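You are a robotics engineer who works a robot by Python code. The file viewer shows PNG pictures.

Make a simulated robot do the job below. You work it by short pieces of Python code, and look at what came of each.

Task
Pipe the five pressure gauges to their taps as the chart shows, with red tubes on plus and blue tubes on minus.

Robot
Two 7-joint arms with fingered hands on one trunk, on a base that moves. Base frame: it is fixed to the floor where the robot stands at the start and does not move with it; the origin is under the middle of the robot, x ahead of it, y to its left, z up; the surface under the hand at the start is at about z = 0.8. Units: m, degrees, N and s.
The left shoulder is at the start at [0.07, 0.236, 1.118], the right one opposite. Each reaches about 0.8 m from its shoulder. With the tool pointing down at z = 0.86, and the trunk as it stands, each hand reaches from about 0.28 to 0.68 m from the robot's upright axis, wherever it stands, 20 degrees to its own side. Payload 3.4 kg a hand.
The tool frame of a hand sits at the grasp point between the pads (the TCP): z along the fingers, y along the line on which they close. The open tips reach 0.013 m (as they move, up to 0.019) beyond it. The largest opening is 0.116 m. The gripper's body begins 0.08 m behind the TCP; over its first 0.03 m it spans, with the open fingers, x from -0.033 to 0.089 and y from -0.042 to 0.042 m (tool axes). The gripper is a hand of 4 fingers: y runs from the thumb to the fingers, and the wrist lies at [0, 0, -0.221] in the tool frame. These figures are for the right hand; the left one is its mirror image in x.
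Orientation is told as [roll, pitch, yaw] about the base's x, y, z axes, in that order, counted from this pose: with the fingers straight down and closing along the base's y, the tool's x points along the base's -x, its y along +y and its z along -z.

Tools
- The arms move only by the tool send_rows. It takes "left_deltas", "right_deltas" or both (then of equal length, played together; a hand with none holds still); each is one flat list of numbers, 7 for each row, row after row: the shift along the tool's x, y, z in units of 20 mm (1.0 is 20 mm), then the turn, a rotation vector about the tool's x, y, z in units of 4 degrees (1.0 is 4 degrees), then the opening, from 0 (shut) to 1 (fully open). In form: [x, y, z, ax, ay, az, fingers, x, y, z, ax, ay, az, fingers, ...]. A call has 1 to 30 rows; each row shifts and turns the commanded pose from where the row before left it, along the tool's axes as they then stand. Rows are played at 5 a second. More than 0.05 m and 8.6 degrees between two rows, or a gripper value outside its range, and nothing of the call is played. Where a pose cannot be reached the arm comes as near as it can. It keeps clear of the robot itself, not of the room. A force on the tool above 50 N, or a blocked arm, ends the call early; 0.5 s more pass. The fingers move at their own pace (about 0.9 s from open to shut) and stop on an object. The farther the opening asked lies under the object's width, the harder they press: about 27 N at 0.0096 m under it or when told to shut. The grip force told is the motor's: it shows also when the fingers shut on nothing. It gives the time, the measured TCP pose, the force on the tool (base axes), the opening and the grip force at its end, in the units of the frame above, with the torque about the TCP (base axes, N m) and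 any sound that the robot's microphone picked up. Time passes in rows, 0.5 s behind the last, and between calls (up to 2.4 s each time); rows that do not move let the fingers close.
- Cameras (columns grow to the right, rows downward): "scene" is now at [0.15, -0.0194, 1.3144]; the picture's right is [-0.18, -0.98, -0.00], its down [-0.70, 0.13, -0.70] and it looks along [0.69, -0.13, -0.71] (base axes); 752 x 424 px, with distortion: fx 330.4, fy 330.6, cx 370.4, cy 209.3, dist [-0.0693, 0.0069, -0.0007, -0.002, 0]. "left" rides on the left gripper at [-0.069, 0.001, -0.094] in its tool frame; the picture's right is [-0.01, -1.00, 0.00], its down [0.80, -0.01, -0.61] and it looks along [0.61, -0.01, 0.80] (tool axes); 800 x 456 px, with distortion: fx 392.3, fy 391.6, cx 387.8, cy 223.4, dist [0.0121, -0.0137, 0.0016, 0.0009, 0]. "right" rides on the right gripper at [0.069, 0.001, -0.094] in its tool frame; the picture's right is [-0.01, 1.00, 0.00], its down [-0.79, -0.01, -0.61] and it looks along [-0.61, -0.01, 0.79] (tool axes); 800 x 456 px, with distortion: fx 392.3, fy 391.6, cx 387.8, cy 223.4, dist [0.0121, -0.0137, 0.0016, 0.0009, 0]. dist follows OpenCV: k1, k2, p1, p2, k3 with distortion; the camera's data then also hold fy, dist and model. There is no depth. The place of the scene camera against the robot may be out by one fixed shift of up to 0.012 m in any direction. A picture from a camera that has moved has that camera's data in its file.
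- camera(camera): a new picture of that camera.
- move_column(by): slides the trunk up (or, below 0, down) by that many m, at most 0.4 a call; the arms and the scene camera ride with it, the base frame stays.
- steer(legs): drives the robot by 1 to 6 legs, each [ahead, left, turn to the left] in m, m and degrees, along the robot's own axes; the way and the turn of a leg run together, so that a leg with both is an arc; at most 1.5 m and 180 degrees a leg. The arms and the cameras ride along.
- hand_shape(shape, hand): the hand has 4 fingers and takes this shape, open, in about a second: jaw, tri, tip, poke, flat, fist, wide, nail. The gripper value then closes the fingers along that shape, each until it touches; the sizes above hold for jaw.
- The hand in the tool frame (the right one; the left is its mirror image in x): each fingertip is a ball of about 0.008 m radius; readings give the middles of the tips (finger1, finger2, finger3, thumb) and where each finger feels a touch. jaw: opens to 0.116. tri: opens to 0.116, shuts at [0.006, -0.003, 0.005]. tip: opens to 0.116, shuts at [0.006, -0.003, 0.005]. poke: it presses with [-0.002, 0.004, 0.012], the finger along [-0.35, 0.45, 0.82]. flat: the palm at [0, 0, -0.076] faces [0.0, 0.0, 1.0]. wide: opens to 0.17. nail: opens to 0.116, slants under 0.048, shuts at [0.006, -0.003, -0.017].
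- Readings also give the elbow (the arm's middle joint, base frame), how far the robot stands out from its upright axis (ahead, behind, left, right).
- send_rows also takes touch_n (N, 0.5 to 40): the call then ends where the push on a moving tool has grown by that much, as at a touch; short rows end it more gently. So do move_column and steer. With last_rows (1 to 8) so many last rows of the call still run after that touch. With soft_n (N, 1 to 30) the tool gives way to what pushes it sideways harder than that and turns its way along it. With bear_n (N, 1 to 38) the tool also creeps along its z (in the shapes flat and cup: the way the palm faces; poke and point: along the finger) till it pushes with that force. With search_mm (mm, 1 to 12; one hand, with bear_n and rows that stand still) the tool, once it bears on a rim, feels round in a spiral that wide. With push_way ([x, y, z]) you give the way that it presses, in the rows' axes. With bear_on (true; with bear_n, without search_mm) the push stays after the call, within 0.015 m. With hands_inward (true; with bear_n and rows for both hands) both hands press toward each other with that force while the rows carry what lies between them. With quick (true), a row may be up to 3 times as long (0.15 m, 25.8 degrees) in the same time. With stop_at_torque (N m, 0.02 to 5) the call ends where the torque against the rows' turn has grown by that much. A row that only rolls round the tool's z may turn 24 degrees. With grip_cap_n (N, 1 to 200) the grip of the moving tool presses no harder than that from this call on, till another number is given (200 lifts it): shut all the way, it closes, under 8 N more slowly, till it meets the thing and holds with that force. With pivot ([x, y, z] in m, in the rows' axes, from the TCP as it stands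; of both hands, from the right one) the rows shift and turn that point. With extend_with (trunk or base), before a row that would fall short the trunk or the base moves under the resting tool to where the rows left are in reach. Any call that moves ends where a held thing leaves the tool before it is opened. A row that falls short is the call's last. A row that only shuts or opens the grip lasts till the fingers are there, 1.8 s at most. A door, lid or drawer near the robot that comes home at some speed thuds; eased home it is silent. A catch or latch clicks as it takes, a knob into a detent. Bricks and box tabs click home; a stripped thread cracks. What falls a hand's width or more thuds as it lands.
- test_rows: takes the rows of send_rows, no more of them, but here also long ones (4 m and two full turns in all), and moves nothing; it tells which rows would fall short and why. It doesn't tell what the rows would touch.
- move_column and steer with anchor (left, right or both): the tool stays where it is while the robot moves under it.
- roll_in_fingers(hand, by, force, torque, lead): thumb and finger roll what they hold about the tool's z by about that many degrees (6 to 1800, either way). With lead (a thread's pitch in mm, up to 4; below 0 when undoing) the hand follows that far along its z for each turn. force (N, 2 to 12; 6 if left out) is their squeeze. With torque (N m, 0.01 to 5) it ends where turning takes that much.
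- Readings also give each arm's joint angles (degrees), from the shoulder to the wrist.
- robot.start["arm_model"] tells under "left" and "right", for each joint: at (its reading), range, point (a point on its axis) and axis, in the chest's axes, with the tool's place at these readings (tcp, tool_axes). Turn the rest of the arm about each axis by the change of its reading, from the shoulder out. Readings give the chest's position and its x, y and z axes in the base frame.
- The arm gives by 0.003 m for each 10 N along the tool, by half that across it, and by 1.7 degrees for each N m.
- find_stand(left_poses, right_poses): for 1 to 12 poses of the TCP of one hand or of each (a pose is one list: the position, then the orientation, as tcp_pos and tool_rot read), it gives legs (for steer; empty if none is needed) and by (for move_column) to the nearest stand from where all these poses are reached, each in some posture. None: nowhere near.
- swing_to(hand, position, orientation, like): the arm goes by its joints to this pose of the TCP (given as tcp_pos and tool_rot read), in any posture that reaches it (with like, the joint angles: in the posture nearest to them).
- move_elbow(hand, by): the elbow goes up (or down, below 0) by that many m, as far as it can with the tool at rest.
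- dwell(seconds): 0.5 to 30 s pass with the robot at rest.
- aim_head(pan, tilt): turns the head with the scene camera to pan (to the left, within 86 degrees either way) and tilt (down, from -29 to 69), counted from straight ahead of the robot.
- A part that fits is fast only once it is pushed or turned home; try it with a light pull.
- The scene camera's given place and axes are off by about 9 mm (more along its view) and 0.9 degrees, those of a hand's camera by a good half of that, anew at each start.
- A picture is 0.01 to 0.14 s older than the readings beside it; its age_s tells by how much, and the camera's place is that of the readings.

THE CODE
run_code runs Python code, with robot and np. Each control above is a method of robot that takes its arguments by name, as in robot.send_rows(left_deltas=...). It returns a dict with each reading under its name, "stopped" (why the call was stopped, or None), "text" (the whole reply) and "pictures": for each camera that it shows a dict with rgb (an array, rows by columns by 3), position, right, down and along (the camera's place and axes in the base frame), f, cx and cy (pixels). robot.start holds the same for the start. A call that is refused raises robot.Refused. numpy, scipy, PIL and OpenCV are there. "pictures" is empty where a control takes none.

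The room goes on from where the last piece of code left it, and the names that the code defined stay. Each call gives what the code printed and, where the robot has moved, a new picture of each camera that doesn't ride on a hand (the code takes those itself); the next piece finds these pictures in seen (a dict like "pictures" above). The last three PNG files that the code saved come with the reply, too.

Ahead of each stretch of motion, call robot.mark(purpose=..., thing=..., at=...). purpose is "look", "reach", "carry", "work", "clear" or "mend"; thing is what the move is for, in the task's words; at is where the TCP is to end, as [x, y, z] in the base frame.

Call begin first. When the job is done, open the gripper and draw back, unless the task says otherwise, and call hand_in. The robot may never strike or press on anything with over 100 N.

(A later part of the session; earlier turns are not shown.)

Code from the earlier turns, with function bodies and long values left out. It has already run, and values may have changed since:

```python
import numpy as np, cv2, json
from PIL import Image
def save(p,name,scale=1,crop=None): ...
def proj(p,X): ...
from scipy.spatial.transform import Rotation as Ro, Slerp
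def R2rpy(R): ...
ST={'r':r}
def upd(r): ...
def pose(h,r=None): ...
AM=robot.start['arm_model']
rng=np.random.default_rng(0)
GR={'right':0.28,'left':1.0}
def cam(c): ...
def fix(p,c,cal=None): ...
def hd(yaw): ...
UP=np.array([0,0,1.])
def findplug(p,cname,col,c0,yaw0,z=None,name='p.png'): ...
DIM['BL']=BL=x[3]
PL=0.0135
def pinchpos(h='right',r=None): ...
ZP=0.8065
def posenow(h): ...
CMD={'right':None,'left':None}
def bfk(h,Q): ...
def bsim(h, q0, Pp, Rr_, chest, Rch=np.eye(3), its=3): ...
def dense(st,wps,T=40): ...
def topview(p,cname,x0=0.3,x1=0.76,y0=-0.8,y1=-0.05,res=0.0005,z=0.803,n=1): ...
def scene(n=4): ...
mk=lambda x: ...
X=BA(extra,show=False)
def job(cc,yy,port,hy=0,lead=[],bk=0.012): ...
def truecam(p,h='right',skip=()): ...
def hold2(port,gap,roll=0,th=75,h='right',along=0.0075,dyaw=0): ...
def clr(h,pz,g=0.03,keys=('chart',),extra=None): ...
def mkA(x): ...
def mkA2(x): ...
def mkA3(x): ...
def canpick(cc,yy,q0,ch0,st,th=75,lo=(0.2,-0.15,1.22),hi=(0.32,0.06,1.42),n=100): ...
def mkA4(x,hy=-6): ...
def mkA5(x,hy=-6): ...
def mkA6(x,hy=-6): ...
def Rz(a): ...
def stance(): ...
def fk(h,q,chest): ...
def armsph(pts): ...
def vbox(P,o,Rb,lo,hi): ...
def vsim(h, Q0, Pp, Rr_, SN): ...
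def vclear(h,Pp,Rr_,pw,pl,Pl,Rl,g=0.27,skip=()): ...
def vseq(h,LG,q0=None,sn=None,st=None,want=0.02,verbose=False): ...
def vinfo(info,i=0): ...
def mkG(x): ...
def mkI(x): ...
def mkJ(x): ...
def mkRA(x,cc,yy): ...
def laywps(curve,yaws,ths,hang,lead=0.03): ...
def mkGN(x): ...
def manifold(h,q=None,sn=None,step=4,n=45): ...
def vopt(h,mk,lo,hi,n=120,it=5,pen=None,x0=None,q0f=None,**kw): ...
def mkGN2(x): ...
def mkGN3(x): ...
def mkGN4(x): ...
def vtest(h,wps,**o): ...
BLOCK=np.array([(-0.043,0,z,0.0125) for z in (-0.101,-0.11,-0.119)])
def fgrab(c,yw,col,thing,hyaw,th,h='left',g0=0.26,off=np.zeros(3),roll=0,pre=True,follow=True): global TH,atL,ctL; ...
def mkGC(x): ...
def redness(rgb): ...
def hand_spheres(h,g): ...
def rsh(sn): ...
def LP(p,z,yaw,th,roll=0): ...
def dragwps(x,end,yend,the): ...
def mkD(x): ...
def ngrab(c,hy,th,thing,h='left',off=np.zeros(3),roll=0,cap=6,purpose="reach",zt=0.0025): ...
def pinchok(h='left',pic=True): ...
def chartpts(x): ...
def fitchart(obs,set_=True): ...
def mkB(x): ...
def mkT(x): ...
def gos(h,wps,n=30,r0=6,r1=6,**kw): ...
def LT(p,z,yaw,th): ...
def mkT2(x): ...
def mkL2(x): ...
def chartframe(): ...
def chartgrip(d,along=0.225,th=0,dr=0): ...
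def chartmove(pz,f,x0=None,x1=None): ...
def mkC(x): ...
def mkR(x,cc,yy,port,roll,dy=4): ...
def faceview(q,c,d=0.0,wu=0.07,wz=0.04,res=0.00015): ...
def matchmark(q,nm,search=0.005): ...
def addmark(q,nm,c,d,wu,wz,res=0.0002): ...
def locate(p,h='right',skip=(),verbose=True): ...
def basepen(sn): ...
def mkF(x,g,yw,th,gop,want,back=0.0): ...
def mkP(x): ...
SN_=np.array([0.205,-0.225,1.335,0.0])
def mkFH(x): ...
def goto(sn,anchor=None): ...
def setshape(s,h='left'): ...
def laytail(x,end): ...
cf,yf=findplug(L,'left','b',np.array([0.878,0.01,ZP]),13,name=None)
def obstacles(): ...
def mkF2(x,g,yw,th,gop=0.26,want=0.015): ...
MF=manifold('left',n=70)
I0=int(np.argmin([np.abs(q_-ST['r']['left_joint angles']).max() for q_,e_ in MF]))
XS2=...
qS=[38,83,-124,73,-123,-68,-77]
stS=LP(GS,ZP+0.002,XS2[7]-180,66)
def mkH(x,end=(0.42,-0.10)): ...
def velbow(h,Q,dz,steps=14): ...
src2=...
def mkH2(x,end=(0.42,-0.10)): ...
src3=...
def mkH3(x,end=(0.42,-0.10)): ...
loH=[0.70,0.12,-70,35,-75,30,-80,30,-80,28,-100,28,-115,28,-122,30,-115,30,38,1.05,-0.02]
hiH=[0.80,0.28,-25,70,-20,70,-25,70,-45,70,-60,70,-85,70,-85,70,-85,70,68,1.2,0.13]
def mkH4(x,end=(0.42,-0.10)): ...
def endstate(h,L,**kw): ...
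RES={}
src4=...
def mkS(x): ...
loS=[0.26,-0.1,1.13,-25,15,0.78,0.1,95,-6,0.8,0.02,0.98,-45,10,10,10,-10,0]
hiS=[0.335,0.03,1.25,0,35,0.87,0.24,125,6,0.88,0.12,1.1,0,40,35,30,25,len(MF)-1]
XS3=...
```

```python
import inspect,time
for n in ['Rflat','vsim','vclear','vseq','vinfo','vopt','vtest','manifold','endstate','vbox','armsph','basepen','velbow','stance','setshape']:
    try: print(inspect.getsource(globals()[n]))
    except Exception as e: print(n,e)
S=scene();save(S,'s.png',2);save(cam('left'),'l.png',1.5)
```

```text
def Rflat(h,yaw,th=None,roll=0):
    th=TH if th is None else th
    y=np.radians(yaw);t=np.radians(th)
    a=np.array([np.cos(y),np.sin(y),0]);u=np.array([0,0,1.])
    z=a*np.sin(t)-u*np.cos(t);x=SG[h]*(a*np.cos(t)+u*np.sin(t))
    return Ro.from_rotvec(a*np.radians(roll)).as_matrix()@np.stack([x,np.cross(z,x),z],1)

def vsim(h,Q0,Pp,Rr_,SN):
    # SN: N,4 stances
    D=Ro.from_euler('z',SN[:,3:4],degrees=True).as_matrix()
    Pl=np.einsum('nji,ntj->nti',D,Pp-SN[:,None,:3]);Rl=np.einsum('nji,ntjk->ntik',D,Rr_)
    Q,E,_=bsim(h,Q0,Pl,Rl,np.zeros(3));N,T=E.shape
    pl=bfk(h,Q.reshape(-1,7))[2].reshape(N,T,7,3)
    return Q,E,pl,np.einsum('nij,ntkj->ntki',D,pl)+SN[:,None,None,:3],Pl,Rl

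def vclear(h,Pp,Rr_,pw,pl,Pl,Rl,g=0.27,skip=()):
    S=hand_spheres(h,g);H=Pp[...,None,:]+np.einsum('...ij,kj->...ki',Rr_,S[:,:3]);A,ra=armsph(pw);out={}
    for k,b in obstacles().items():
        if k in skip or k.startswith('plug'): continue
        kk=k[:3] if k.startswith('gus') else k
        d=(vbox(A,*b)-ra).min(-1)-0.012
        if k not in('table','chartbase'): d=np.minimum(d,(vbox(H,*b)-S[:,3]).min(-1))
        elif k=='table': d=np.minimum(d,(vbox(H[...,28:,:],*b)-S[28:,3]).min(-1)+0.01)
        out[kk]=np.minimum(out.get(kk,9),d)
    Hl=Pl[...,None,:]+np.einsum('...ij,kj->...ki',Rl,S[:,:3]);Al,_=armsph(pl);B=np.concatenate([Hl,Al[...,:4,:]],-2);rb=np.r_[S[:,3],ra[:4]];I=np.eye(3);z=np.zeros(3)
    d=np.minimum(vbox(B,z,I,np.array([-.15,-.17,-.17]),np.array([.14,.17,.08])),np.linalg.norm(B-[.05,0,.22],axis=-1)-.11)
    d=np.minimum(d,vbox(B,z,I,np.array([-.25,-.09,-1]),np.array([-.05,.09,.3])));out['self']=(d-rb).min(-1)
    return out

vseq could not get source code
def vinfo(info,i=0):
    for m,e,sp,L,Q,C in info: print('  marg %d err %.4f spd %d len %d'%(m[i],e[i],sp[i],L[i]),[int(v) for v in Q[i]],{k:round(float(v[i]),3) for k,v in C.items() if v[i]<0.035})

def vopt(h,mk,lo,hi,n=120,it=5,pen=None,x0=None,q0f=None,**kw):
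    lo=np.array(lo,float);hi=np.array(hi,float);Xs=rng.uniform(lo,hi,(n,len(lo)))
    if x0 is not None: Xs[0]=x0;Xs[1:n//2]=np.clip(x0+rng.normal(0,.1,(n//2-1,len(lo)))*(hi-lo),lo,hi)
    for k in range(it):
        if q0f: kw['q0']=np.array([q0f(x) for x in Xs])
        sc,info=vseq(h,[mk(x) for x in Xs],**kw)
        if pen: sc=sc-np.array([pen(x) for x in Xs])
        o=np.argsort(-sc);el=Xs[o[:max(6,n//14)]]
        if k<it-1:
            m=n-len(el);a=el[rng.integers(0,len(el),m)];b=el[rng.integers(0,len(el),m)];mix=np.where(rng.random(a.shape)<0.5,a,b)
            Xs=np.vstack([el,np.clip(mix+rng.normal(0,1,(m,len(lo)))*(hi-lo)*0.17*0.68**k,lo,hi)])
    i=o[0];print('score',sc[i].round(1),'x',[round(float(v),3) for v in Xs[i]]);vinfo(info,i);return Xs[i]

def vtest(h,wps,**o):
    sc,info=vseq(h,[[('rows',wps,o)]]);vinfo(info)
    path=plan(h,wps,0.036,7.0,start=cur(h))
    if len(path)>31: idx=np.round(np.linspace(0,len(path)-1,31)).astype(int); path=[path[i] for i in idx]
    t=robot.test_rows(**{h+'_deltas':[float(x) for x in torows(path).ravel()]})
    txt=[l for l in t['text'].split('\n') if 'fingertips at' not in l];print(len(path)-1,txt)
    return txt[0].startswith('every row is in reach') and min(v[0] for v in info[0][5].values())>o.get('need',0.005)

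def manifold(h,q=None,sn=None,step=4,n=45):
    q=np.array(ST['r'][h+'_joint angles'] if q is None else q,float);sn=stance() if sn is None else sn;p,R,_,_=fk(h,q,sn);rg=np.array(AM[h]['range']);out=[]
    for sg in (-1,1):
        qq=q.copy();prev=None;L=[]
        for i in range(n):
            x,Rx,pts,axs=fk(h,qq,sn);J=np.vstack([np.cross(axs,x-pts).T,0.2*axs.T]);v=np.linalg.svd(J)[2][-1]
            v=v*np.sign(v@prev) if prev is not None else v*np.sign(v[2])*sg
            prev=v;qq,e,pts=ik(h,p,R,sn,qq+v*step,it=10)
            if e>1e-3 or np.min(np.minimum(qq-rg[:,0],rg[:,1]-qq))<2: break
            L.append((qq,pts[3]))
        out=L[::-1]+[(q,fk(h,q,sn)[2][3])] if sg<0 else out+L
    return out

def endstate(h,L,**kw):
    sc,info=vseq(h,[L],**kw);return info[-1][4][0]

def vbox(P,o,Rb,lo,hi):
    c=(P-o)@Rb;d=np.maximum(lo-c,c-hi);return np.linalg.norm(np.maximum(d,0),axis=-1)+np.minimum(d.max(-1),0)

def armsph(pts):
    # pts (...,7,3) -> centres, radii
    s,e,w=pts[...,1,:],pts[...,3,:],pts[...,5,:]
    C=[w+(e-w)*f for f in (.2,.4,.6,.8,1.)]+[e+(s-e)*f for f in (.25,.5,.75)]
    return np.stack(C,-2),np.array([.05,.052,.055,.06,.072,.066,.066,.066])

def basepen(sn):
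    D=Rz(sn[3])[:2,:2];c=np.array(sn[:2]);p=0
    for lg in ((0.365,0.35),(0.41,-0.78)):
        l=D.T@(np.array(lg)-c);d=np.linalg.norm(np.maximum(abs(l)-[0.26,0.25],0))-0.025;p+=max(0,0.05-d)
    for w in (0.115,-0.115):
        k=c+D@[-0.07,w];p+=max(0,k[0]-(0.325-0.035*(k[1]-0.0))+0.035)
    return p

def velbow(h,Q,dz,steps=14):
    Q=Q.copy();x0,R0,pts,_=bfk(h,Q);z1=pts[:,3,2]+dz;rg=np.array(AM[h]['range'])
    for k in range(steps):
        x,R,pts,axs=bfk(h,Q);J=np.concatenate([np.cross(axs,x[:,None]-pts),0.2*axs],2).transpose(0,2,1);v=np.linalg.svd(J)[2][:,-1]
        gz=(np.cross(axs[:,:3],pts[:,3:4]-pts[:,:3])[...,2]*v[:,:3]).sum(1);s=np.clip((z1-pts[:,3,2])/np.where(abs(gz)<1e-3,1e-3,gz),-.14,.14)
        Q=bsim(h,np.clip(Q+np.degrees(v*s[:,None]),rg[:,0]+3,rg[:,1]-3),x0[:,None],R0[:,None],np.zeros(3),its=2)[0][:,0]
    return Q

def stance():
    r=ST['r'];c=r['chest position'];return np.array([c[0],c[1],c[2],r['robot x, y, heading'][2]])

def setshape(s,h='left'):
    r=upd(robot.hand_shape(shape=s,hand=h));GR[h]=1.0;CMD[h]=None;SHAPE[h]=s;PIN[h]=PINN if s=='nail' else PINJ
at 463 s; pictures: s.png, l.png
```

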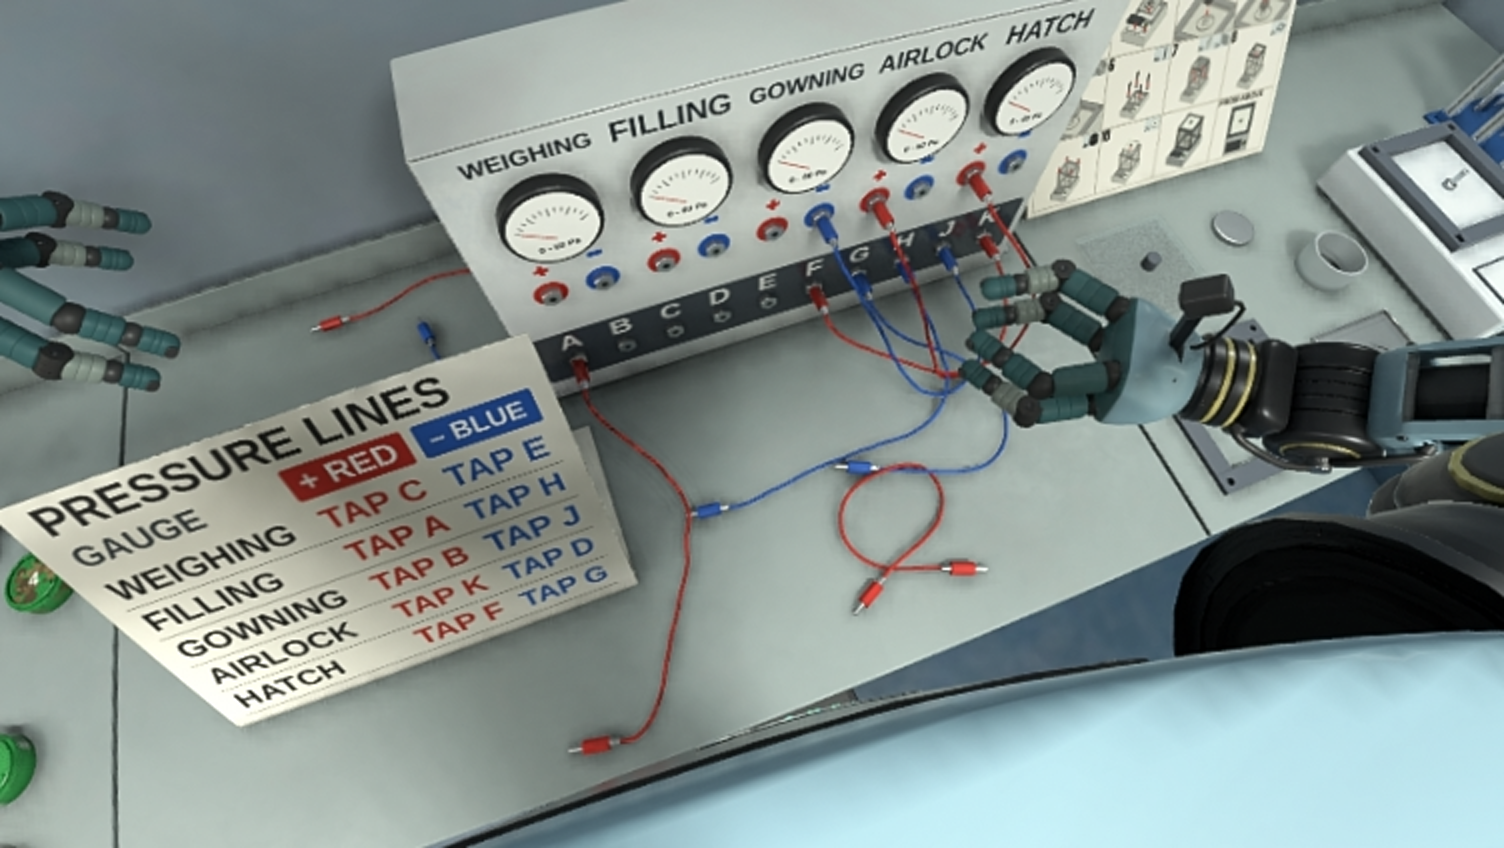

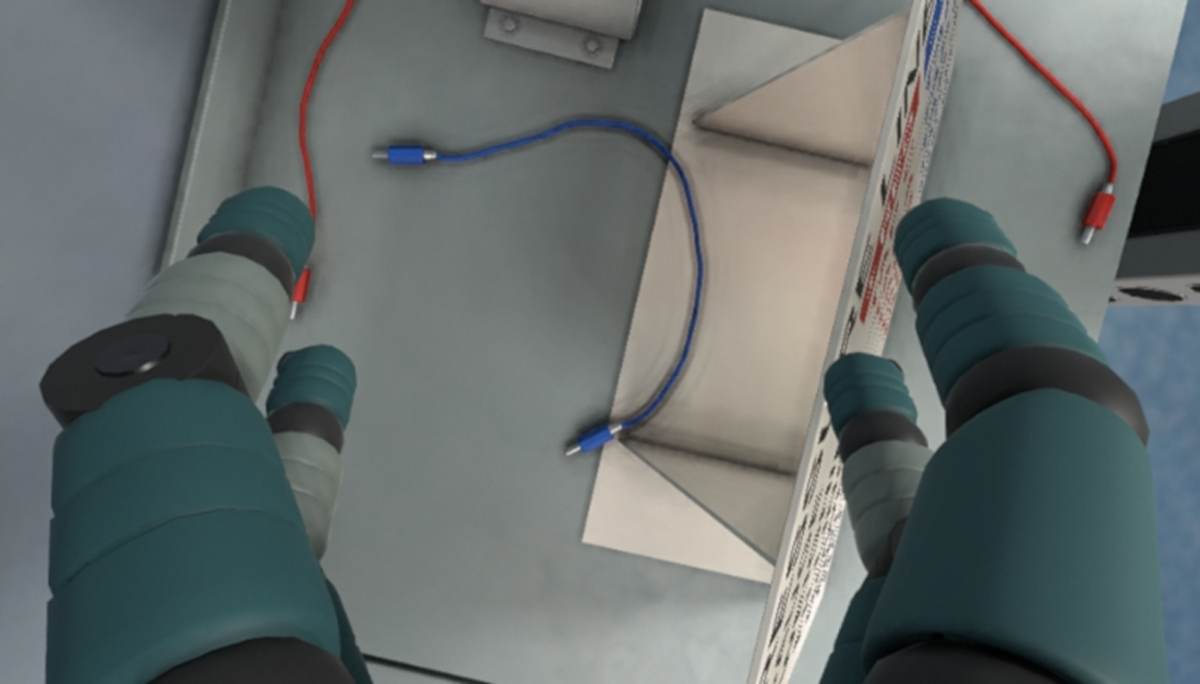

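```python
print(BLOCK)
def static(h,posef,lo,hi,n=3000,it=5,g=0.26,wj=1.0,qseed=None,sub=None,show=6,sgn=0,pen=None):
    """x = stance(4) + extra; random IK seeds; returns best by clearance and joint margin"""
    lo=np.array(lo,float);hi=np.array(hi,float);rg=np.array(AM[h]['range']);Xs=rng.uniform(lo,hi,(n,len(lo)))
    Q0=rng.uniform(rg[:,0]*.7+10,rg[:,1]*.7,(n,7)) if qseed is None else np.array(qseed)+rng.normal(0,20,(n,7))
    for k in range(it):
        ps=[posef(x) for x in Xs];Pp=np.array([p[0] for p in ps])[:,None].repeat(5,1);Rr=np.array([p[1] for p in ps])[:,None].repeat(5,1)
        Q,E,pl,pw,Pl,Rl=vsim(h,Q0,Pp,Rr,Xs[:,:4]);Q=Q[:,-1];E=E[:,-1]
        C=vclear(h,Pp[:,-1:],Rr[:,-1:],pw[:,-1:],pl[:,-1:],Pl[:,-1:],Rl[:,-1:],g);C={k_:v[:,0] for k_,v in C.items()}
        cl=np.min([v for k_,v in C.items() if k_!='table'],0);m=np.minimum(Q-rg[:,0],rg[:,1]-Q).min(1)
        sc=np.minimum(cl,0.03)*1000+np.minimum(C['table'],0)*1000+wj*np.minimum(m,25)-E*3000-np.array([basepen(x) for x in Xs])*3000-np.maximum(0,25-abs(Q[:,5]))-np.maximum(0,25-Q[:,3])
        if sgn: sc-=100*(Q[:,5]*sgn<0)
        if pen: sc-=np.array([pen(x) for x in Xs])
        o=np.argsort(-sc)
        if k<it-1:
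            el=o[:n//25];j=el[rng.integers(0,len(el),n)];j[:len(el)]=el;nz=(np.arange(n)>=len(el))[:,None]
            Xs=np.clip(Xs[j]+nz*rng.normal(0,1,(n,len(lo)))*(hi-lo)*0.12*0.7**k,lo,hi);Q0=np.clip(Q[j]+nz*rng.normal(0,12*0.7**k,(n,7)),rg[:,0],rg[:,1])
    for i in o[:show]: print(round(sc[i],1),Xs[i].round(3).tolist(),Q[i].round().astype(int).tolist(),'m',int(m[i]),{k_:round(float(v[i]),3) for k_,v in C.items() if v[i]<0.035},'elbow',pw[i,-1,3].round(2))
    return Xs[o[0]],Q[o[0]]
t0=time.time()
for sg in (1,-1):
  for hy in (16,0,-14):
    print(sg,hy);static('left',lambda x:LP(cf,ZP+.0015,hy,60),[0.15,-0.3,1.0,-45],[0.34,0.06,1.5,10],n=1500,show=2,sgn=sg)
print(time.time()-t0)
```

```text
[[-0.043   0.     -0.101   0.0125]
 [-0.043   0.     -0.11    0.0125]
 [-0.043   0.     -0.119   0.0125]]
1 16
27.8 [0.307, 0.008, 1.165, -21.963] [89, 22, -132, 101, -149, 91, 50] m 14 {'chart': 0.015, 'gus': 0.013} elbow [0.73 0.18 1.14]
27.4 [0.313, 0.007, 1.174, -19.31] [87, 19, -132, 99, -149, 90, 50] m 14 {'chart': 0.013, 'gus': 0.013} elbow [0.73 0.18 1.14]
1 0
11.0 [0.262, -0.298, 1.167, -45.0] [-29, 115, -67, 114, 142, 66, 95] m 22 {'panel': 0.032, 'chart': -0.011} elbow [ 0.7  -0.03  1.24]
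6.8 [0.257, -0.28, 1.139, -45.0] [-28, 122, -66, 119, 145, 66, 96] m 19 {'panel': 0.032, 'chart': -0.013, 'gus': 0.035} elbow [ 0.69 -0.03  1.24]
1 -14
24.0 [0.264, -0.262, 1.149, -44.065] [-39, 121, -62, 115, 130, 70, 100] m 26 {'chart': -0.001} elbow [ 0.71 -0.02  1.23]
23.9 [0.26, -0.237, 1.164, -44.169] [-41, 119, -55, 115, 134, 69, 95] m 24 {'chart': -0.001} elbow [0.71 0.01 1.24]
-1 16
37.7 [0.255, 0.009, 1.22, -41.985] [71, 53, -122, 102, 15, -90, -130] m 25 {'chart': 0.013, 'gus': 0.013} elbow [0.73 0.18 1.15]
37.1 [0.269, -0.012, 1.235, -38.126] [68, 50, -120, 101, 12, -90, -131] m 25 {'chart': 0.012, 'gus': 0.013} elbow [0.73 0.18 1.15]
-1 0
32.7 [0.253, -0.0, 1.251, -44.515] [62, 64, -120, 104, -5, -78, -133] m 26 {'chart': 0.008} elbow [0.72 0.21 1.17]
32.6 [0.292, 0.017, 1.219, -27.241] [73, 40, -123, 102, 4, -81, -140] m 23 {'chart': 0.009, 'gus': 0.035} elbow [0.72 0.24 1.14]
-1 -14
35.0 [0.271, 0.01, 1.265, -37.258] [62, 58, -121, 101, -17, -67, -137] m 25 {'chart': 0.01, 'gus': 0.031} elbow [0.71 0.25 1.17]
33.6 [0.265, 0.001, 1.26, -39.673] [62, 63, -123, 103, -18, -66, -136] m 24 {'chart': 0.009, 'gus': 0.032} elbow [0.71 0.24 1.18]
40.10518503189087
at 463 s; pictures: none, as the robot has not moved
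```

```python
t,R=posenow('left');print(t,R.round(2),pinchpos('left'))
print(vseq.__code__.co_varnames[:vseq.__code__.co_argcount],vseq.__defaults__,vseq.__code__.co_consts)
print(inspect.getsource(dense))
sc,info=vseq('left',[[('to',[0.255,0.009,1.22,-42])]]);print(sc);vinfo(info)
sc,info=vseq('left',[[('to',[0.307,0.008,1.165,-22])]]);print(sc);vinfo(info)
print(BL,PL)
p=cam('left');cf,yf=findplug(p,'left','b',cf,yf)
Image.fromarray(topview(p,'left',0.5,1.02,-0.25,0.35,res=0.0006)).save('t.png')
```

```text
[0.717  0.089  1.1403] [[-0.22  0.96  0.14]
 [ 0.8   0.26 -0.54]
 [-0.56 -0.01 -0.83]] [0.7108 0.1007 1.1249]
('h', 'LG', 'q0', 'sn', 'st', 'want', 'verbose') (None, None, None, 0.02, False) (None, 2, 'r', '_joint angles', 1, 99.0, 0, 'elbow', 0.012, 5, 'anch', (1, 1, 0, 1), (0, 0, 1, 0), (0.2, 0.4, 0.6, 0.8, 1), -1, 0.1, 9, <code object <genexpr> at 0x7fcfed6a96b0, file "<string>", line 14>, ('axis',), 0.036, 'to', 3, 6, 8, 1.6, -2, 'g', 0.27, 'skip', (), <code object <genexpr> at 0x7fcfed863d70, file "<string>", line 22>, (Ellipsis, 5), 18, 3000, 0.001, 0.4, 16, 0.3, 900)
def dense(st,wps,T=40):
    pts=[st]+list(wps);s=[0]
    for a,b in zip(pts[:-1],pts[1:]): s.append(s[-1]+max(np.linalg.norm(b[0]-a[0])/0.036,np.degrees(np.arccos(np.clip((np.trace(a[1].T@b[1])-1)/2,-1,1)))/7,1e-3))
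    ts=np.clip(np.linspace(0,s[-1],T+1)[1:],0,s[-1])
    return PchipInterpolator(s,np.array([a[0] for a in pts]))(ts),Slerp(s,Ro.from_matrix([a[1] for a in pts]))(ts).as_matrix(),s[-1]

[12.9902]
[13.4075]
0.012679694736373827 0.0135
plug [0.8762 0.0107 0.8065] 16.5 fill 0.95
at 463 s; pictures: p.png, t.png
```

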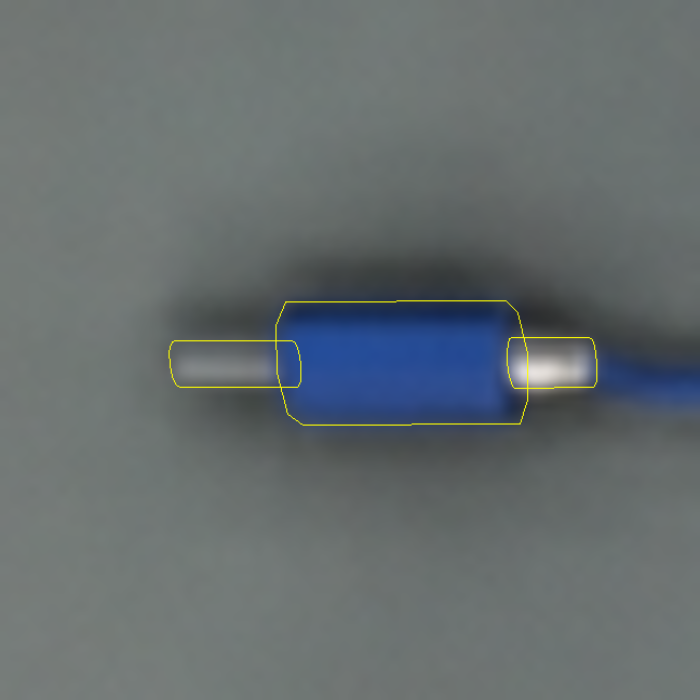

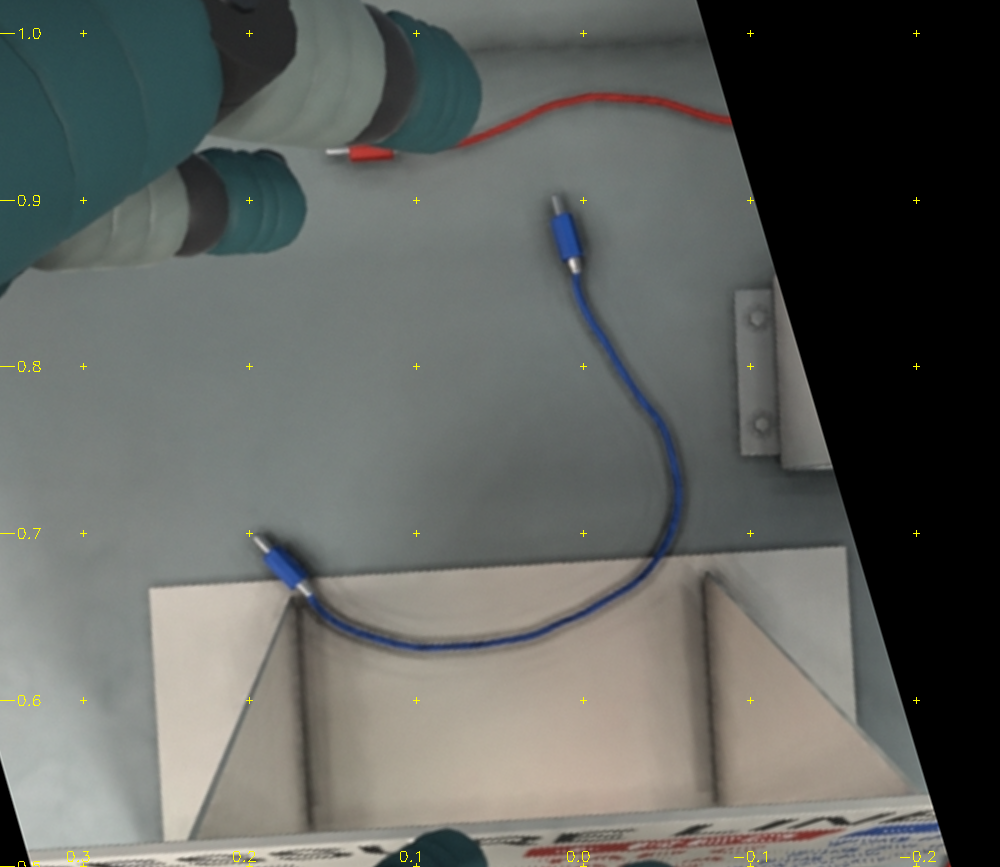

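```python
def RzN(a): return Ro.from_euler('z',np.asarray(a).reshape(-1,1),degrees=True).as_matrix().reshape(np.shape(a)+(3,3))
def ridepath(s0,s1,k=3):
    N=len(s0);up=np.maximum(s1[:,2],s0[:,2]);a=s0.copy();a[:,2]=up;b=s1.copy();b[:,2]=up;out=[]
    for u,v,kk in ((s0,a,k),(a,b,2*k),(b,s1,k)):
        out+=[u+(v-u)*f for f in np.arange(1,kk+1)/kk]
    return np.stack(out,1)
def wseq(h,LG,q0=None,sn=None,st=None,T=22,mj=18):
    N=len(LG);rg=np.array(AM[h]['range']);Q=np.array(ST['r'][h+'_joint angles'] if q0 is None else q0,float);Q=np.tile(Q,(N,1)) if Q.ndim==1 else Q
    S=np.array(stance() if sn is None else sn,float);S=np.tile(S,(N,1)) if S.ndim==1 else S
    cost=np.zeros(N);info=[];g=GR[h]
    for j in range(len(LG[0])):
        kind=LG[0][j][0];o=LG[0][j][2] if len(LG[0][j])>2 else {};g=o.get('g',g)
        x,R,_,_=bfk(h,Q);D=RzN(S[:,3]);xw=np.einsum('nij,nj->ni',D,x)+S[:,:3];Rw=D@R;L=np.zeros(N)
        if kind in('to','anch'):
            S1=np.array([l[j][1] for l in LG],float);SS=ridepath(S,S1);L=(np.linalg.norm(S1[:,:2]-S[:,:2],axis=1)+abs(S1[:,2]-S[:,2])+abs(S1[:,3]-S[:,3])*.005)/0.03;S=S1;nT=SS.shape[1]
            cost+=np.array([basepen(s) for s in S])*3000
        else: nT=T if kind=='rows' else 4;SS=S[:,None].repeat(nT,1)
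        DD=RzN(SS[...,3])
        if kind=='to':
            QQ=Q[:,None].repeat(nT,1);E=np.zeros((N,nT));Pl=x[:,None].repeat(nT,1);Rl=R[:,None].repeat(nT,1);Pp=np.einsum('ntij,ntj->nti',DD,Pl)+SS[...,:3];Rr=DD@Rl
        else:
            if kind=='rows':
                ds=[dense((xw[i],Rw[i]),[w[:2] for w in LG[i][j][1]],nT) for i in range(N)];Pp=np.array([d[0] for d in ds]);Rr=np.array([d[1] for d in ds]);L=np.array([d[2] for d in ds])
            else: Pp=xw[:,None].repeat(nT,1);Rr=Rw[:,None].repeat(nT,1)
            Pl=np.einsum('ntji,ntj->nti',DD,Pp-SS[...,:3]);Rl=np.einsum('ntji,ntjk->ntik',DD,Rr)
            if kind=='elbow':
                dz=np.array([l[j][1] for l in LG],float);Q1=velbow(h,Q,dz);QQ=np.stack([Q+(Q1-Q)*f for f in (.25,.5,.75,1)],1);E=np.zeros((N,nT));L=abs(dz)/0.03
            else: QQ,E,_=bsim(h,Q,Pl,Rl,np.zeros(3))
        pl=bfk(h,QQ.reshape(-1,7))[2].reshape(N,nT,7,3);pw=np.einsum('ntij,ntkj->ntki',DD,pl)+SS[:,:,None,:3]
        C={k:v.min(1) for k,v in vclear(h,Pp,Rr,pw,pl,Pl,Rl,g,o.get('skip',())).items()}
        m=np.minimum(QQ-rg[:,0],rg[:,1]-QQ).min((1,2));e=E.max(1);want=o.get('want',0.02)
        sp=abs(np.diff(np.concatenate([Q[:,None],QQ],1),axis=1)).max((1,2))/np.maximum(L/nT,0.05) if kind=='rows' else np.zeros(N)
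        for k,v in C.items(): cost+=np.maximum(0,(0 if k=='table' else min(want,0.01) if k=='self' else want)-v)*1000
        cost+=np.maximum(0,mj-m)*0.8+np.maximum(0,e-0.001)*3000+np.maximum(0,sp-16)*0.3+L*0.08+np.maximum(0,18-abs(QQ[...,5]).min(1))*o.get('w6',0.5)+np.maximum(0,22-QQ[...,3].min(1))*0.5
        Q=QQ[:,-1];info.append((m,e,sp,L,Q,C))
    return -cost,info
def wopt(h,mk,lo,hi,n=150,it=8,pen=None,x0=None,q0f=None,snf=None,sig=0.17,**kw):
    lo=np.array(lo,float);hi=np.array(hi,float);Xs=rng.uniform(lo,hi,(n,len(lo)))
    if x0 is not None: Xs[0]=x0;k=n*3//4;Xs[1:k]=np.clip(x0+rng.normal(0,sig*.6,(k-1,len(lo)))*(hi-lo),lo,hi)
    for k in range(it):
        if q0f: kw['q0']=np.array([q0f(x) for x in Xs])
        if snf: kw['sn']=np.array([snf(x) for x in Xs])
        sc,info=wseq(h,[mk(x) for x in Xs],**kw)
        if pen: sc=sc-np.array([pen(x) for x in Xs])
        o=np.argsort(-sc);el=Xs[o[:max(6,n//12)]]
        if k<it-1:
            m=n-len(el);a=el[rng.integers(0,len(el),m)];b=el[rng.integers(0,len(el),m)];c_=el[rng.integers(0,len(el),m)]
            Xs=np.vstack([el,np.clip(a+0.6*(b-c_)+rng.normal(0,1,(m,len(lo)))*(rng.random((m,len(lo)))<0.5)*(hi-lo)*sig*0.12**(k/max(it-2,1)),lo,hi)])
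    i=o[0];print('score',sc[i].round(1),'x',[round(float(v),3) for v in Xs[i]]);vinfo(info,i);return Xs[i]
GH=cf[:2]-0.004*hd(yf)[:2]
def mkQ(x,th=60):
    hy=yf+x[14]
    return [('to',x[:4],{'g':1.0}),('rows',[LP((x[4],x[5]),x[6],x[7],x[8]),LP((x[9],x[10]),x[11],x[12],x[13]),LP(GH+0.004*hd(hy)[:2],ZP+0.04,hy,th-3),LP(GH,ZP+0.0015,hy,th)],{'g':0.26,'want':0.015})]
loQ=[.2,-.15,1.12,-50, .7,-.05,.95,-100,0, .8,-.05,.88,-40,15, -14];hiQ=[.34,.05,1.35,0, .93,.2,1.2,0,50, .93,.12,1.05,20,60, 3]
t0=time.time();XQ=wopt('left',mkQ,loQ,hiQ,n=200,it=10);print(time.time()-t0)
```

```text
score -97.4 x [0.34, 0.018, 1.246, -6.655, 0.926, 0.002, 0.982, -16.206, 30.263, 0.824, 0.003, 0.979, 16.704, 57.398, -4.137]
  marg 23 err 0.0000 spd 0 len 13 [56, 68, -49, 89, -72, 80, -149] {'wall': 0.033}
  marg 0 err 0.0167 spd 13 len 20 [66, 4, -121, 77, -164, 84, 37] {'wall': 0.019, 'chart': -0.017, 'gus': 0.014}
20.561396837234497
at 463 s; pictures: none, as the robot has not moved
```

```python
HF=0.095
def LTf(p,z,yaw,th): return LP(np.array(p)+HF*hd(yaw)[:2],z,yaw,th)
def upw(hy,th,x): return [LP(GH+0.004*hd(hy)[:2],ZP+0.04,hy,th-2),LP((x[0],x[1]),x[2],x[3],x[4])]
def layU(x,end=(0.625,-0.385),ey=5):
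    return [LTf((0.668,-0.285),1.272,x[0],x[1]),LTf((0.59,-0.285),1.20,x[2],x[3]),LTf((0.52,-0.30),1.11,x[4],x[5]),LTf((0.485,-0.345),1.0,x[6],x[7]),LP((end[0]-0.02,end[1]-0.005),0.89,ey,58),LP(end,0.81,ey,60)]
def mkU(x,th=60):
    hy=yf+x[4]
    return [('rows',upw(hy,th,x[5:10]),{'g':0.08,'want':0.012}),('anch',x[10:14]),('elbow',x[14]),
      ('rows',[LTf((0.745,0.02),1.25,x[15],x[16]),LTf((0.73,0.0),1.355,x[15],x[16])]),
      ('rows',[LTf((0.695,-0.10),1.365,x[17],x[18]),LTf((0.685,-0.21),1.36,(x[17]+x[19])/2,(x[18]+x[20])/2),LTf((0.67,-0.285),1.295,x[19],x[20])]),
      ('rows',layU(x[19:27]),{'g':0.2,'want':0.012})]
def ikq(h,pose,sn,qs,it=6):
    Q,E,_,_,_,_=vsim(h,np.array(qs,float)[None],np.repeat(pose[0][None,None],it,1),np.repeat(pose[1][None,None],it,1),np.array(sn,float)[None]);return Q[0,-1]
loU=[.22,-.1,1.12,-45,-14, .8,-.05,.95,-50,45, .08,-.3,1.25,-25, -.12, -70,48,-70,48, -50,48,-45,48,-35,48,-25,48, -25]
hiU=[.33,.05,1.32,-15,3, .92,.15,1.15,20,85, .24,-.12,1.45,10, .05, 15,90,15,90, 15,90,15,90,20,85,20,75, 25]
RES={}
for sg,qs in ((-1,[71,53,-122,102,15,-90,-130]),(1,[89,22,-132,101,-149,91,50])):
    x0=np.array(([0.255,0.009,1.22,-42] if sg<0 else [0.307,0.008,1.165,-22])+[0, .86,.03,1.05,-10,60, .16,-.2,1.36,-10, -.03, -25,70,-25,70,-20,70,-15,70,-10,65,0,60,0])
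    qf=lambda x,qs=qs:ikq('left',LP(GH,ZP+.0015,yf+x[4],60),x[:4],np.array(qs)+np.array([-.3,1,0,0,0,0,0])*x[27],3)
    t0=time.time();RES[sg]=wopt('left',mkU,loU,hiU,n=130,it=9,x0=x0,q0f=qf,snf=lambda x:x[:4],pen=lambda x:basepen(x[:4])*3000);print(qf(RES[sg]).round(),time.time()-t0)
```

```text
score -66.7 x [0.261, 0.007, 1.32, -26.598, -5.113, 0.855, 0.018, 0.988, -38.34, 57.891, 0.178, -0.232, 1.275, -11.15, -0.002, -50.311, 64.249, 0.997, 60.724, -23.325, 68.781, 8.77, 72.978, -33.263, 49.059, -11.323, 59.769, 6.733]
  marg 10 err 0.0000 spd 11 len 8 [95, 69, -135, 117, -13, -33, -161] {'chart': -0.017, 'gus': 0.018}
  marg 10 err 0.0002 spd 0 len 12 [72, 71, -94, 82, -42, 17, -147] {'chart': 0.028}
  marg 24 err 0.0000 spd 0 len 0 [70, 71, -92, 82, -44, 17, -146] {'chart': 0.028}
  marg 29 err 0.0000 spd 7 len 10 [112, 72, -82, 94, -65, 55, -103] {}
  marg 30 err 0.0000 spd 12 len 14 [114, 31, -94, 109, -133, 67, -10] {}
  marg 2 err 0.0000 spd 12 len 21 [57, -19, -128, 56, -161, 85, 39] {}
[  59.   23. -122.   68.    9.  -74. -133.] 57.89173126220703
score -15.8 x [0.293, 0.007, 1.223, -27.481, 3.0, 0.885, -0.002, 1.059, 14.276, 50.128, 0.119, -0.25, 1.271, -17.875, -0.019, -24.93, 70.845, -36.949, 53.36, -12.385, 66.372, -18.137, 61.93, -4.319, 49.66, 4.632, 58.172, 15.87]
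  marg 12 err 0.0000 spd 7 len 6 [112, 45, -115, 117, -127, 93, 22] {'panel': 0.026, 'chart': 0.012, 'gus': 0.01}
  marg 21 err 0.0000 spd 0 len 13 [106, 57, -123, 81, -129, 49, -11] {}
  marg 26 err 0.0000 spd 0 len 0 [98, 59, -111, 81, -132, 52, -15] {}
  marg 28 err 0.0000 spd 16 len 9 [124, 80, -96, 98, -96, 46, -74] {}
  marg 36 err 0.0000 spd 15 len 8 [124, 37, -106, 103, -127, 68, -8] {}
  marg 12 err 0.0000 spd 9 len 15 [68, -10, -134, 64, -150, 81, 47] {}
[  78.   26. -130.   93. -153.   91.   54.] 56.92109203338623
at 463 s; pictures: none, as the robot has not moved
```

```python
qsP=[89,22,-132,101,-149,91,50]
qf=lambda x:ikq('left',LP(GH,ZP+.0015,yf+x[4],60),x[:4],np.array(qsP)+np.array([-.3,1,0,0,0,0,0])*x[27],3)
loU[11]=-.38;loU[14]=-.2;hiU[4]=8;hiU[27]=40;loU[12]=1.2
t0=time.time();XU=wopt('left',mkU,loU,hiU,n=160,it=16,x0=RES[1],q0f=qf,snf=lambda x:x[:4],pen=lambda x:basepen(x[:4])*3000,sig=0.13);print(qf(XU).round(),time.time()-t0)
```

```text
score -4.7 x [0.284, 0.012, 1.188, -30.038, 7.194, 0.897, 0.035, 1.083, 13.808, 48.358, 0.086, -0.213, 1.2, -23.212, -0.019, -27.129, 73.635, -15.346, 51.007, -14.02, 62.064, -18.736, 53.902, -1.737, 52.115, -1.468, 57.074, 11.071]
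  marg 18 err 0.0000 spd 6 len 7 [122, 57, -115, 118, -121, 94, 10] {'panel': 0.013, 'chart': 0.016, 'gus': 0.012}
  marg 21 err 0.0000 spd 0 len 11 [113, 59, -118, 69, -115, 55, -33] {}
  marg 32 err 0.0000 spd 0 len 0 [105, 61, -104, 69, -120, 59, -35] {}
  marg 41 err 0.0000 spd 12 len 9 [125, 74, -89, 87, -94, 52, -78] {}
  marg 33 err 0.0000 spd 9 len 9 [124, 33, -98, 84, -116, 72, -26] {}
  marg 18 err 0.0000 spd 10 len 15 [78, -4, -128, 71, -145, 83, 42] {}
[  83.   29. -129.   97. -147.   94.   53.] 124.61831974983215
at 463 s; pictures: none, as the robot has not moved
```

```python
def mkV(x,th=59):
    hy=yf+x[4]
    return [('rows',[LP(GH,ZP+0.004,hy,th)]+upw(hy,th,x[5:10]),{'g':0.26,'want':0.022})]
qf2=lambda x:ikq('left',LP(GH,ZP+.0015,yf+x[4],59),x[:4],np.array(qsP)+np.array([-.3,1,0,0,0,0,0])*x[10],3)
XV=wopt('left',mkV,loU[:4]+[-8]+loU[5:10]+[-25],hiU[:4]+[4]+hiU[5:10]+[40],n=200,it=14,x0=np.r_[XU[:4],3,XU[5:10],XU[27]],q0f=qf2,snf=lambda x:x[:4],pen=lambda x:basepen(x[:4])*3000+abs(x[4])*.2,sig=0.15,T=14)
qg=qf2(XV);print(qg.round());S1=XV[:4].copy()
sc,info=wseq('left',[mkV(XV)],q0=qg,sn=S1);qh=info[0][4][0];vinfo(info)
pH,RH,pts,_=fk('left',qh,stance());print(pH,pts[3],pts[5]);print(fk('left',qg,S1)[2].round(3))
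sc,info=wseq('left',[[('to',S1,{'g':0.26})]],q0=qh);vinfo(info)
sc,info=wseq('right',[[('to',S1),('to',XU[10:14])]]);vinfo(info)
print(basepen(S1),posenow('right')[0])
```

```text
score -11.5 x [0.296, 0.006, 1.172, -26.792, 4.0, 0.92, -0.05, 1.15, 8.791, 45.0, 9.967]
  marg 18 err 0.0000 spd 7 len 9 [122, 36, -105, 94, -108, 92, -1] {'panel': 0.023, 'chart': 0.017, 'gus': 0.017}
[  86.   29. -129.  101. -148.   94.   51.]
  marg 17 err 0.0000 spd 7 len 9 [122, 36, -105, 94, -109, 92, -1] {'panel': 0.023, 'chart': 0.016, 'gus': 0.013}
[0.7967 0.022  1.3285] [0.4744 0.1619 1.4548] [ 0.6699 -0.0699  1.4851]
[[ 0.432  0.128  1.172]
 [ 0.463  0.188  1.172]
 [ 0.544  0.19   1.168]
 [ 0.735  0.175  1.138]
 [ 0.743  0.099  1.071]
 [ 0.7   -0.055  0.941]
 [ 0.744 -0.038  0.913]]
  marg 22 err 0.0000 spd 0 len 17 [122, 36, -105, 94, -109, 92, -1] {'panel': 0.031}
  marg 17 err 0.0000 spd 0 len 17 [34, 108, -95, 126, -144, -49, -76] {}
  marg 17 err 0.0000 spd 0 len 11 [34, 108, -95, 126, -144, -49, -76] {}
0 [ 0.5262 -0.4841  1.0935]
at 463 s; pictures: none, as the robot has not moved
```

```python
XV[5:10]=[0.915,-0.01,1.09,10,45]
sc,info=wseq('left',[mkV(XV)],q0=qg,sn=S1);qh=info[0][4][0];vinfo(info)
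pH,RH,pts,_=fk('left',qh,stance());print(pH,pts[3],pts[5])
sc,info=wseq('left',[[('to',S1,{'g':1.0})]],q0=qh);vinfo(info)
q0=np.array(ST['r']['left_joint angles']);QQ=np.array([q0+(qh-q0)*s for s in np.linspace(0,1,15)])
x,R,pl,_=bfk('left',QQ);sn=stance();D=Rz(sn[3]);C=vclear('left',x@D.T+sn[:3],D@R,pl@D.T+sn[:3],pl,x,R,1.0);print({k:v.min().round(3) for k,v in C.items()});print((x@D.T+sn[:3]).round(2)[::2])
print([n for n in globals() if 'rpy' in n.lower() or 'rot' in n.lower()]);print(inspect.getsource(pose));print(ST['r']['left_tool_rot'] if 'left_tool_rot' in ST['r'] else list(ST['r'].keys()))
```

```text
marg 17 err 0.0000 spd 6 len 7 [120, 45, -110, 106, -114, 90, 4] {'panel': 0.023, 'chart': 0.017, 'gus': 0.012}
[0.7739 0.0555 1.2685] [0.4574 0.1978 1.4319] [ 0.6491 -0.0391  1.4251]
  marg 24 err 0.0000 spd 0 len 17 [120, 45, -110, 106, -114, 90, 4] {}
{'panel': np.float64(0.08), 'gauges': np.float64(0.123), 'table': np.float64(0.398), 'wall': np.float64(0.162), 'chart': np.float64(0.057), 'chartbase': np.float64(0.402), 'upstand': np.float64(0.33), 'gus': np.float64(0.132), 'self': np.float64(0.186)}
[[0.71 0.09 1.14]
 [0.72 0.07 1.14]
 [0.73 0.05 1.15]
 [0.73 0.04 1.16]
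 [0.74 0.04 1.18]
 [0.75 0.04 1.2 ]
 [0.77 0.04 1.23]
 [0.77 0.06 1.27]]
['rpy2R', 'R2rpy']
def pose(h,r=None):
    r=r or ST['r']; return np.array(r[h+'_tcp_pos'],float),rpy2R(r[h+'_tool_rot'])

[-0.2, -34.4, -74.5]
at 463 s; pictures: none, as the robot has not moved
```

```python
gpose=LP(GH,ZP+.0015,yf+4,59)
robot.mark(purpose="reach",thing="blue tube behind the chart",at=list(gpose[0]))
r=upd(robot.swing_to(hand='left',position=[float(v) for v in pH],orientation=[float(v) for v in R2rpy(RH)],like=[float(v) for v in qh]));CMD['left']=None
print(r['stopped'],r['time_s'],r['left_joint angles'],r['left_tcp_pos'],stance())
q=np.array(r['left_joint angles'])
if abs(q-qh).max()<12:
    sc,info=wseq('left',[[('to',S1,{'g':1.0})]]);vinfo(info)
    if min(v[0] for v in info[0][5].values())>0.02:
        goto(S1);print(ST['r']['left_joint angles'],pinchpos('left'))
        upd(robot.aim_head(pan=32,tilt=48))
S=scene();save(S,'s.png',2);save(cam('left'),'l.png',1.5)
```

```text
None 465.9 [118.8, 47.2, -107.8, 107.8, -115.6, 91.1, 4.1] [0.774, 0.0558, 1.2689] [ 0.2073 -0.2208  1.334   0.4   ]
  marg 23 err 0.0000 spd 0 len 18 [118, 47, -107, 107, -115, 91, 4] {}
steer None 2.400000000000034 []
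column None 4.800000000000011
stance [  0.298   0.013   1.173 -26.6  ]
[118.8, 47.2, -107.7, 107.7, -115.5, 91.1, 3.9] [ 0.9172 -0.0016  1.0908]
at 472 s; pictures: scene, s.png, l.png
```

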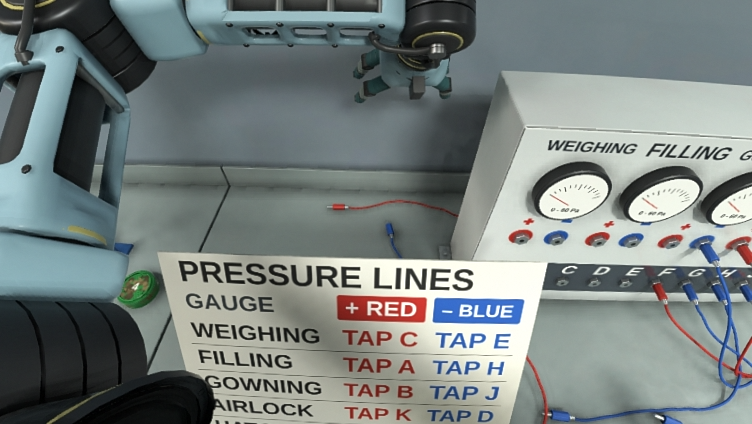

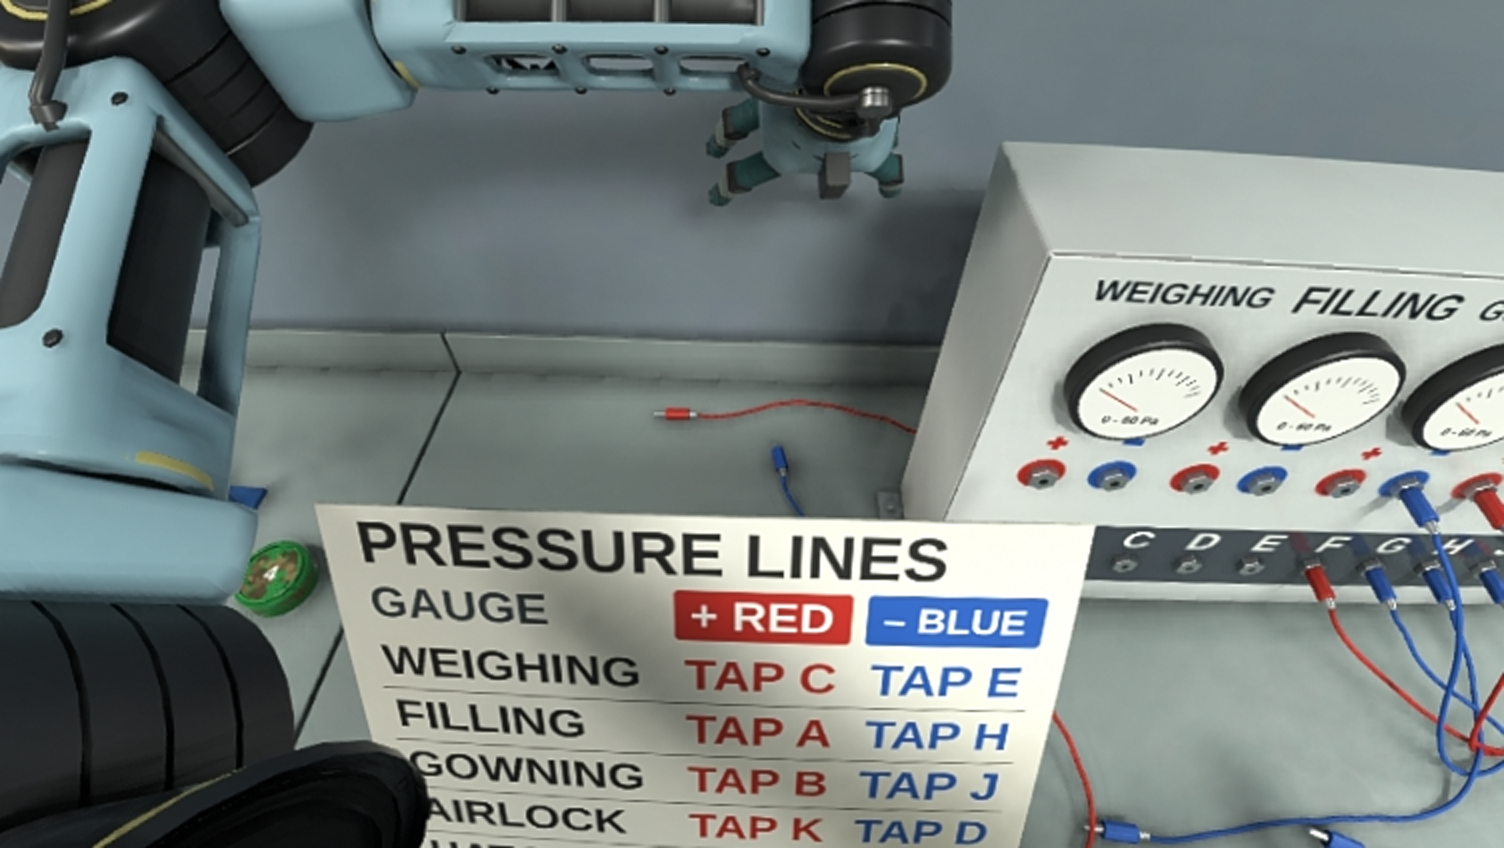

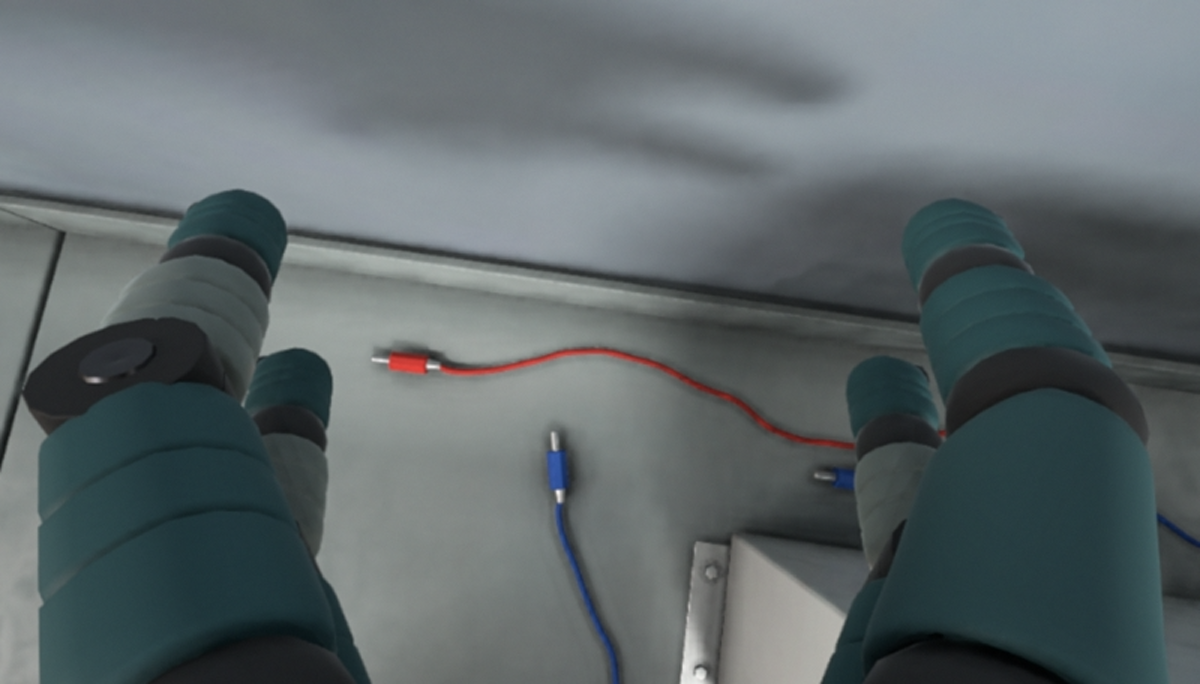

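```python
def drawarm(S,h='left',name='o.png',s=2):
    q=fix(S,'scene');im=cv2.resize(S['rgb'],None,fx=s,fy=s,interpolation=cv2.INTER_CUBIC);pts=fk(h,np.array(ST['r'][h+'_joint angles']),stance())[2]
    A,ra=armsph(pts);A=np.vstack([A,pts[5]]);ra=np.r_[ra,.05]
    for c,r_ in zip(A,ra):
        v=c-q['position'];d=np.linalg.norm(v);v/=d;a=np.cross(v,UP);a/=np.linalg.norm(a);b=np.cross(v,a)
        ring=np.array([c+r_*(a*np.cos(t)+b*np.sin(t)) for t in np.linspace(0,6.283,30)])
        if ((ring-q['position'])@q['along']).min()<0.05: continue
        uv=np.array([proj(q,P_) for P_ in ring]).reshape(-1,2);cv2.polylines(im,[(uv*s).astype(np.int32)],False,(255,255,0),1)
    for k in ('cTL','cTR','pTL','pTLb'): cv2.drawMarker(im,tuple((np.array(proj(q,X[k])).ravel()*s).astype(int)),(255,0,255),0,14,1)
    Image.fromarray(im).save(name)
drawarm(S)
p=cam('left');c2,y2=findplug(p,'left','b',cf,yf,name=None)
CI=findplug(p,'left','r',np.array([.927,.127,ZP]),90,name=None);print(CI)
GH=c2[:2]-0.004*hd(y2)[:2];hyH=y2+3
wp=[LP(GH+0.004*hd(hyH)[:2],ZP+0.045,hyH,57)+(0.26,),LP(GH,ZP+0.002,hyH,59)+(0.26,)]
sc,info=wseq('left',[[('rows',wp,{'g':0.26})]]);vinfo(info);print(vtest('left',wp,g=0.26))
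```

```text
plug [0.8734 0.0097 0.8065] 16.2 fill 0.99
plug [0.9267 0.1264 0.8065] 95.1 fill 0.99
(array([0.9267, 0.1264, 0.8065]), np.float64(95.05139954286564))
  marg 14 err 0.0000 spd 6 len 7 [84, 28, -127, 101, -149, 94, 50] {'panel': 0.027, 'chart': 0.014, 'gus': 0.007}
  marg 17 err 0.0000 spd 6 len 7 [85, 27, -128, 101, -148, 94, 50] {'panel': 0.027, 'chart': 0.015, 'gus': 0.007}
9 ['every row is in reach']
True
at 472 s; pictures: scene, o.png
```

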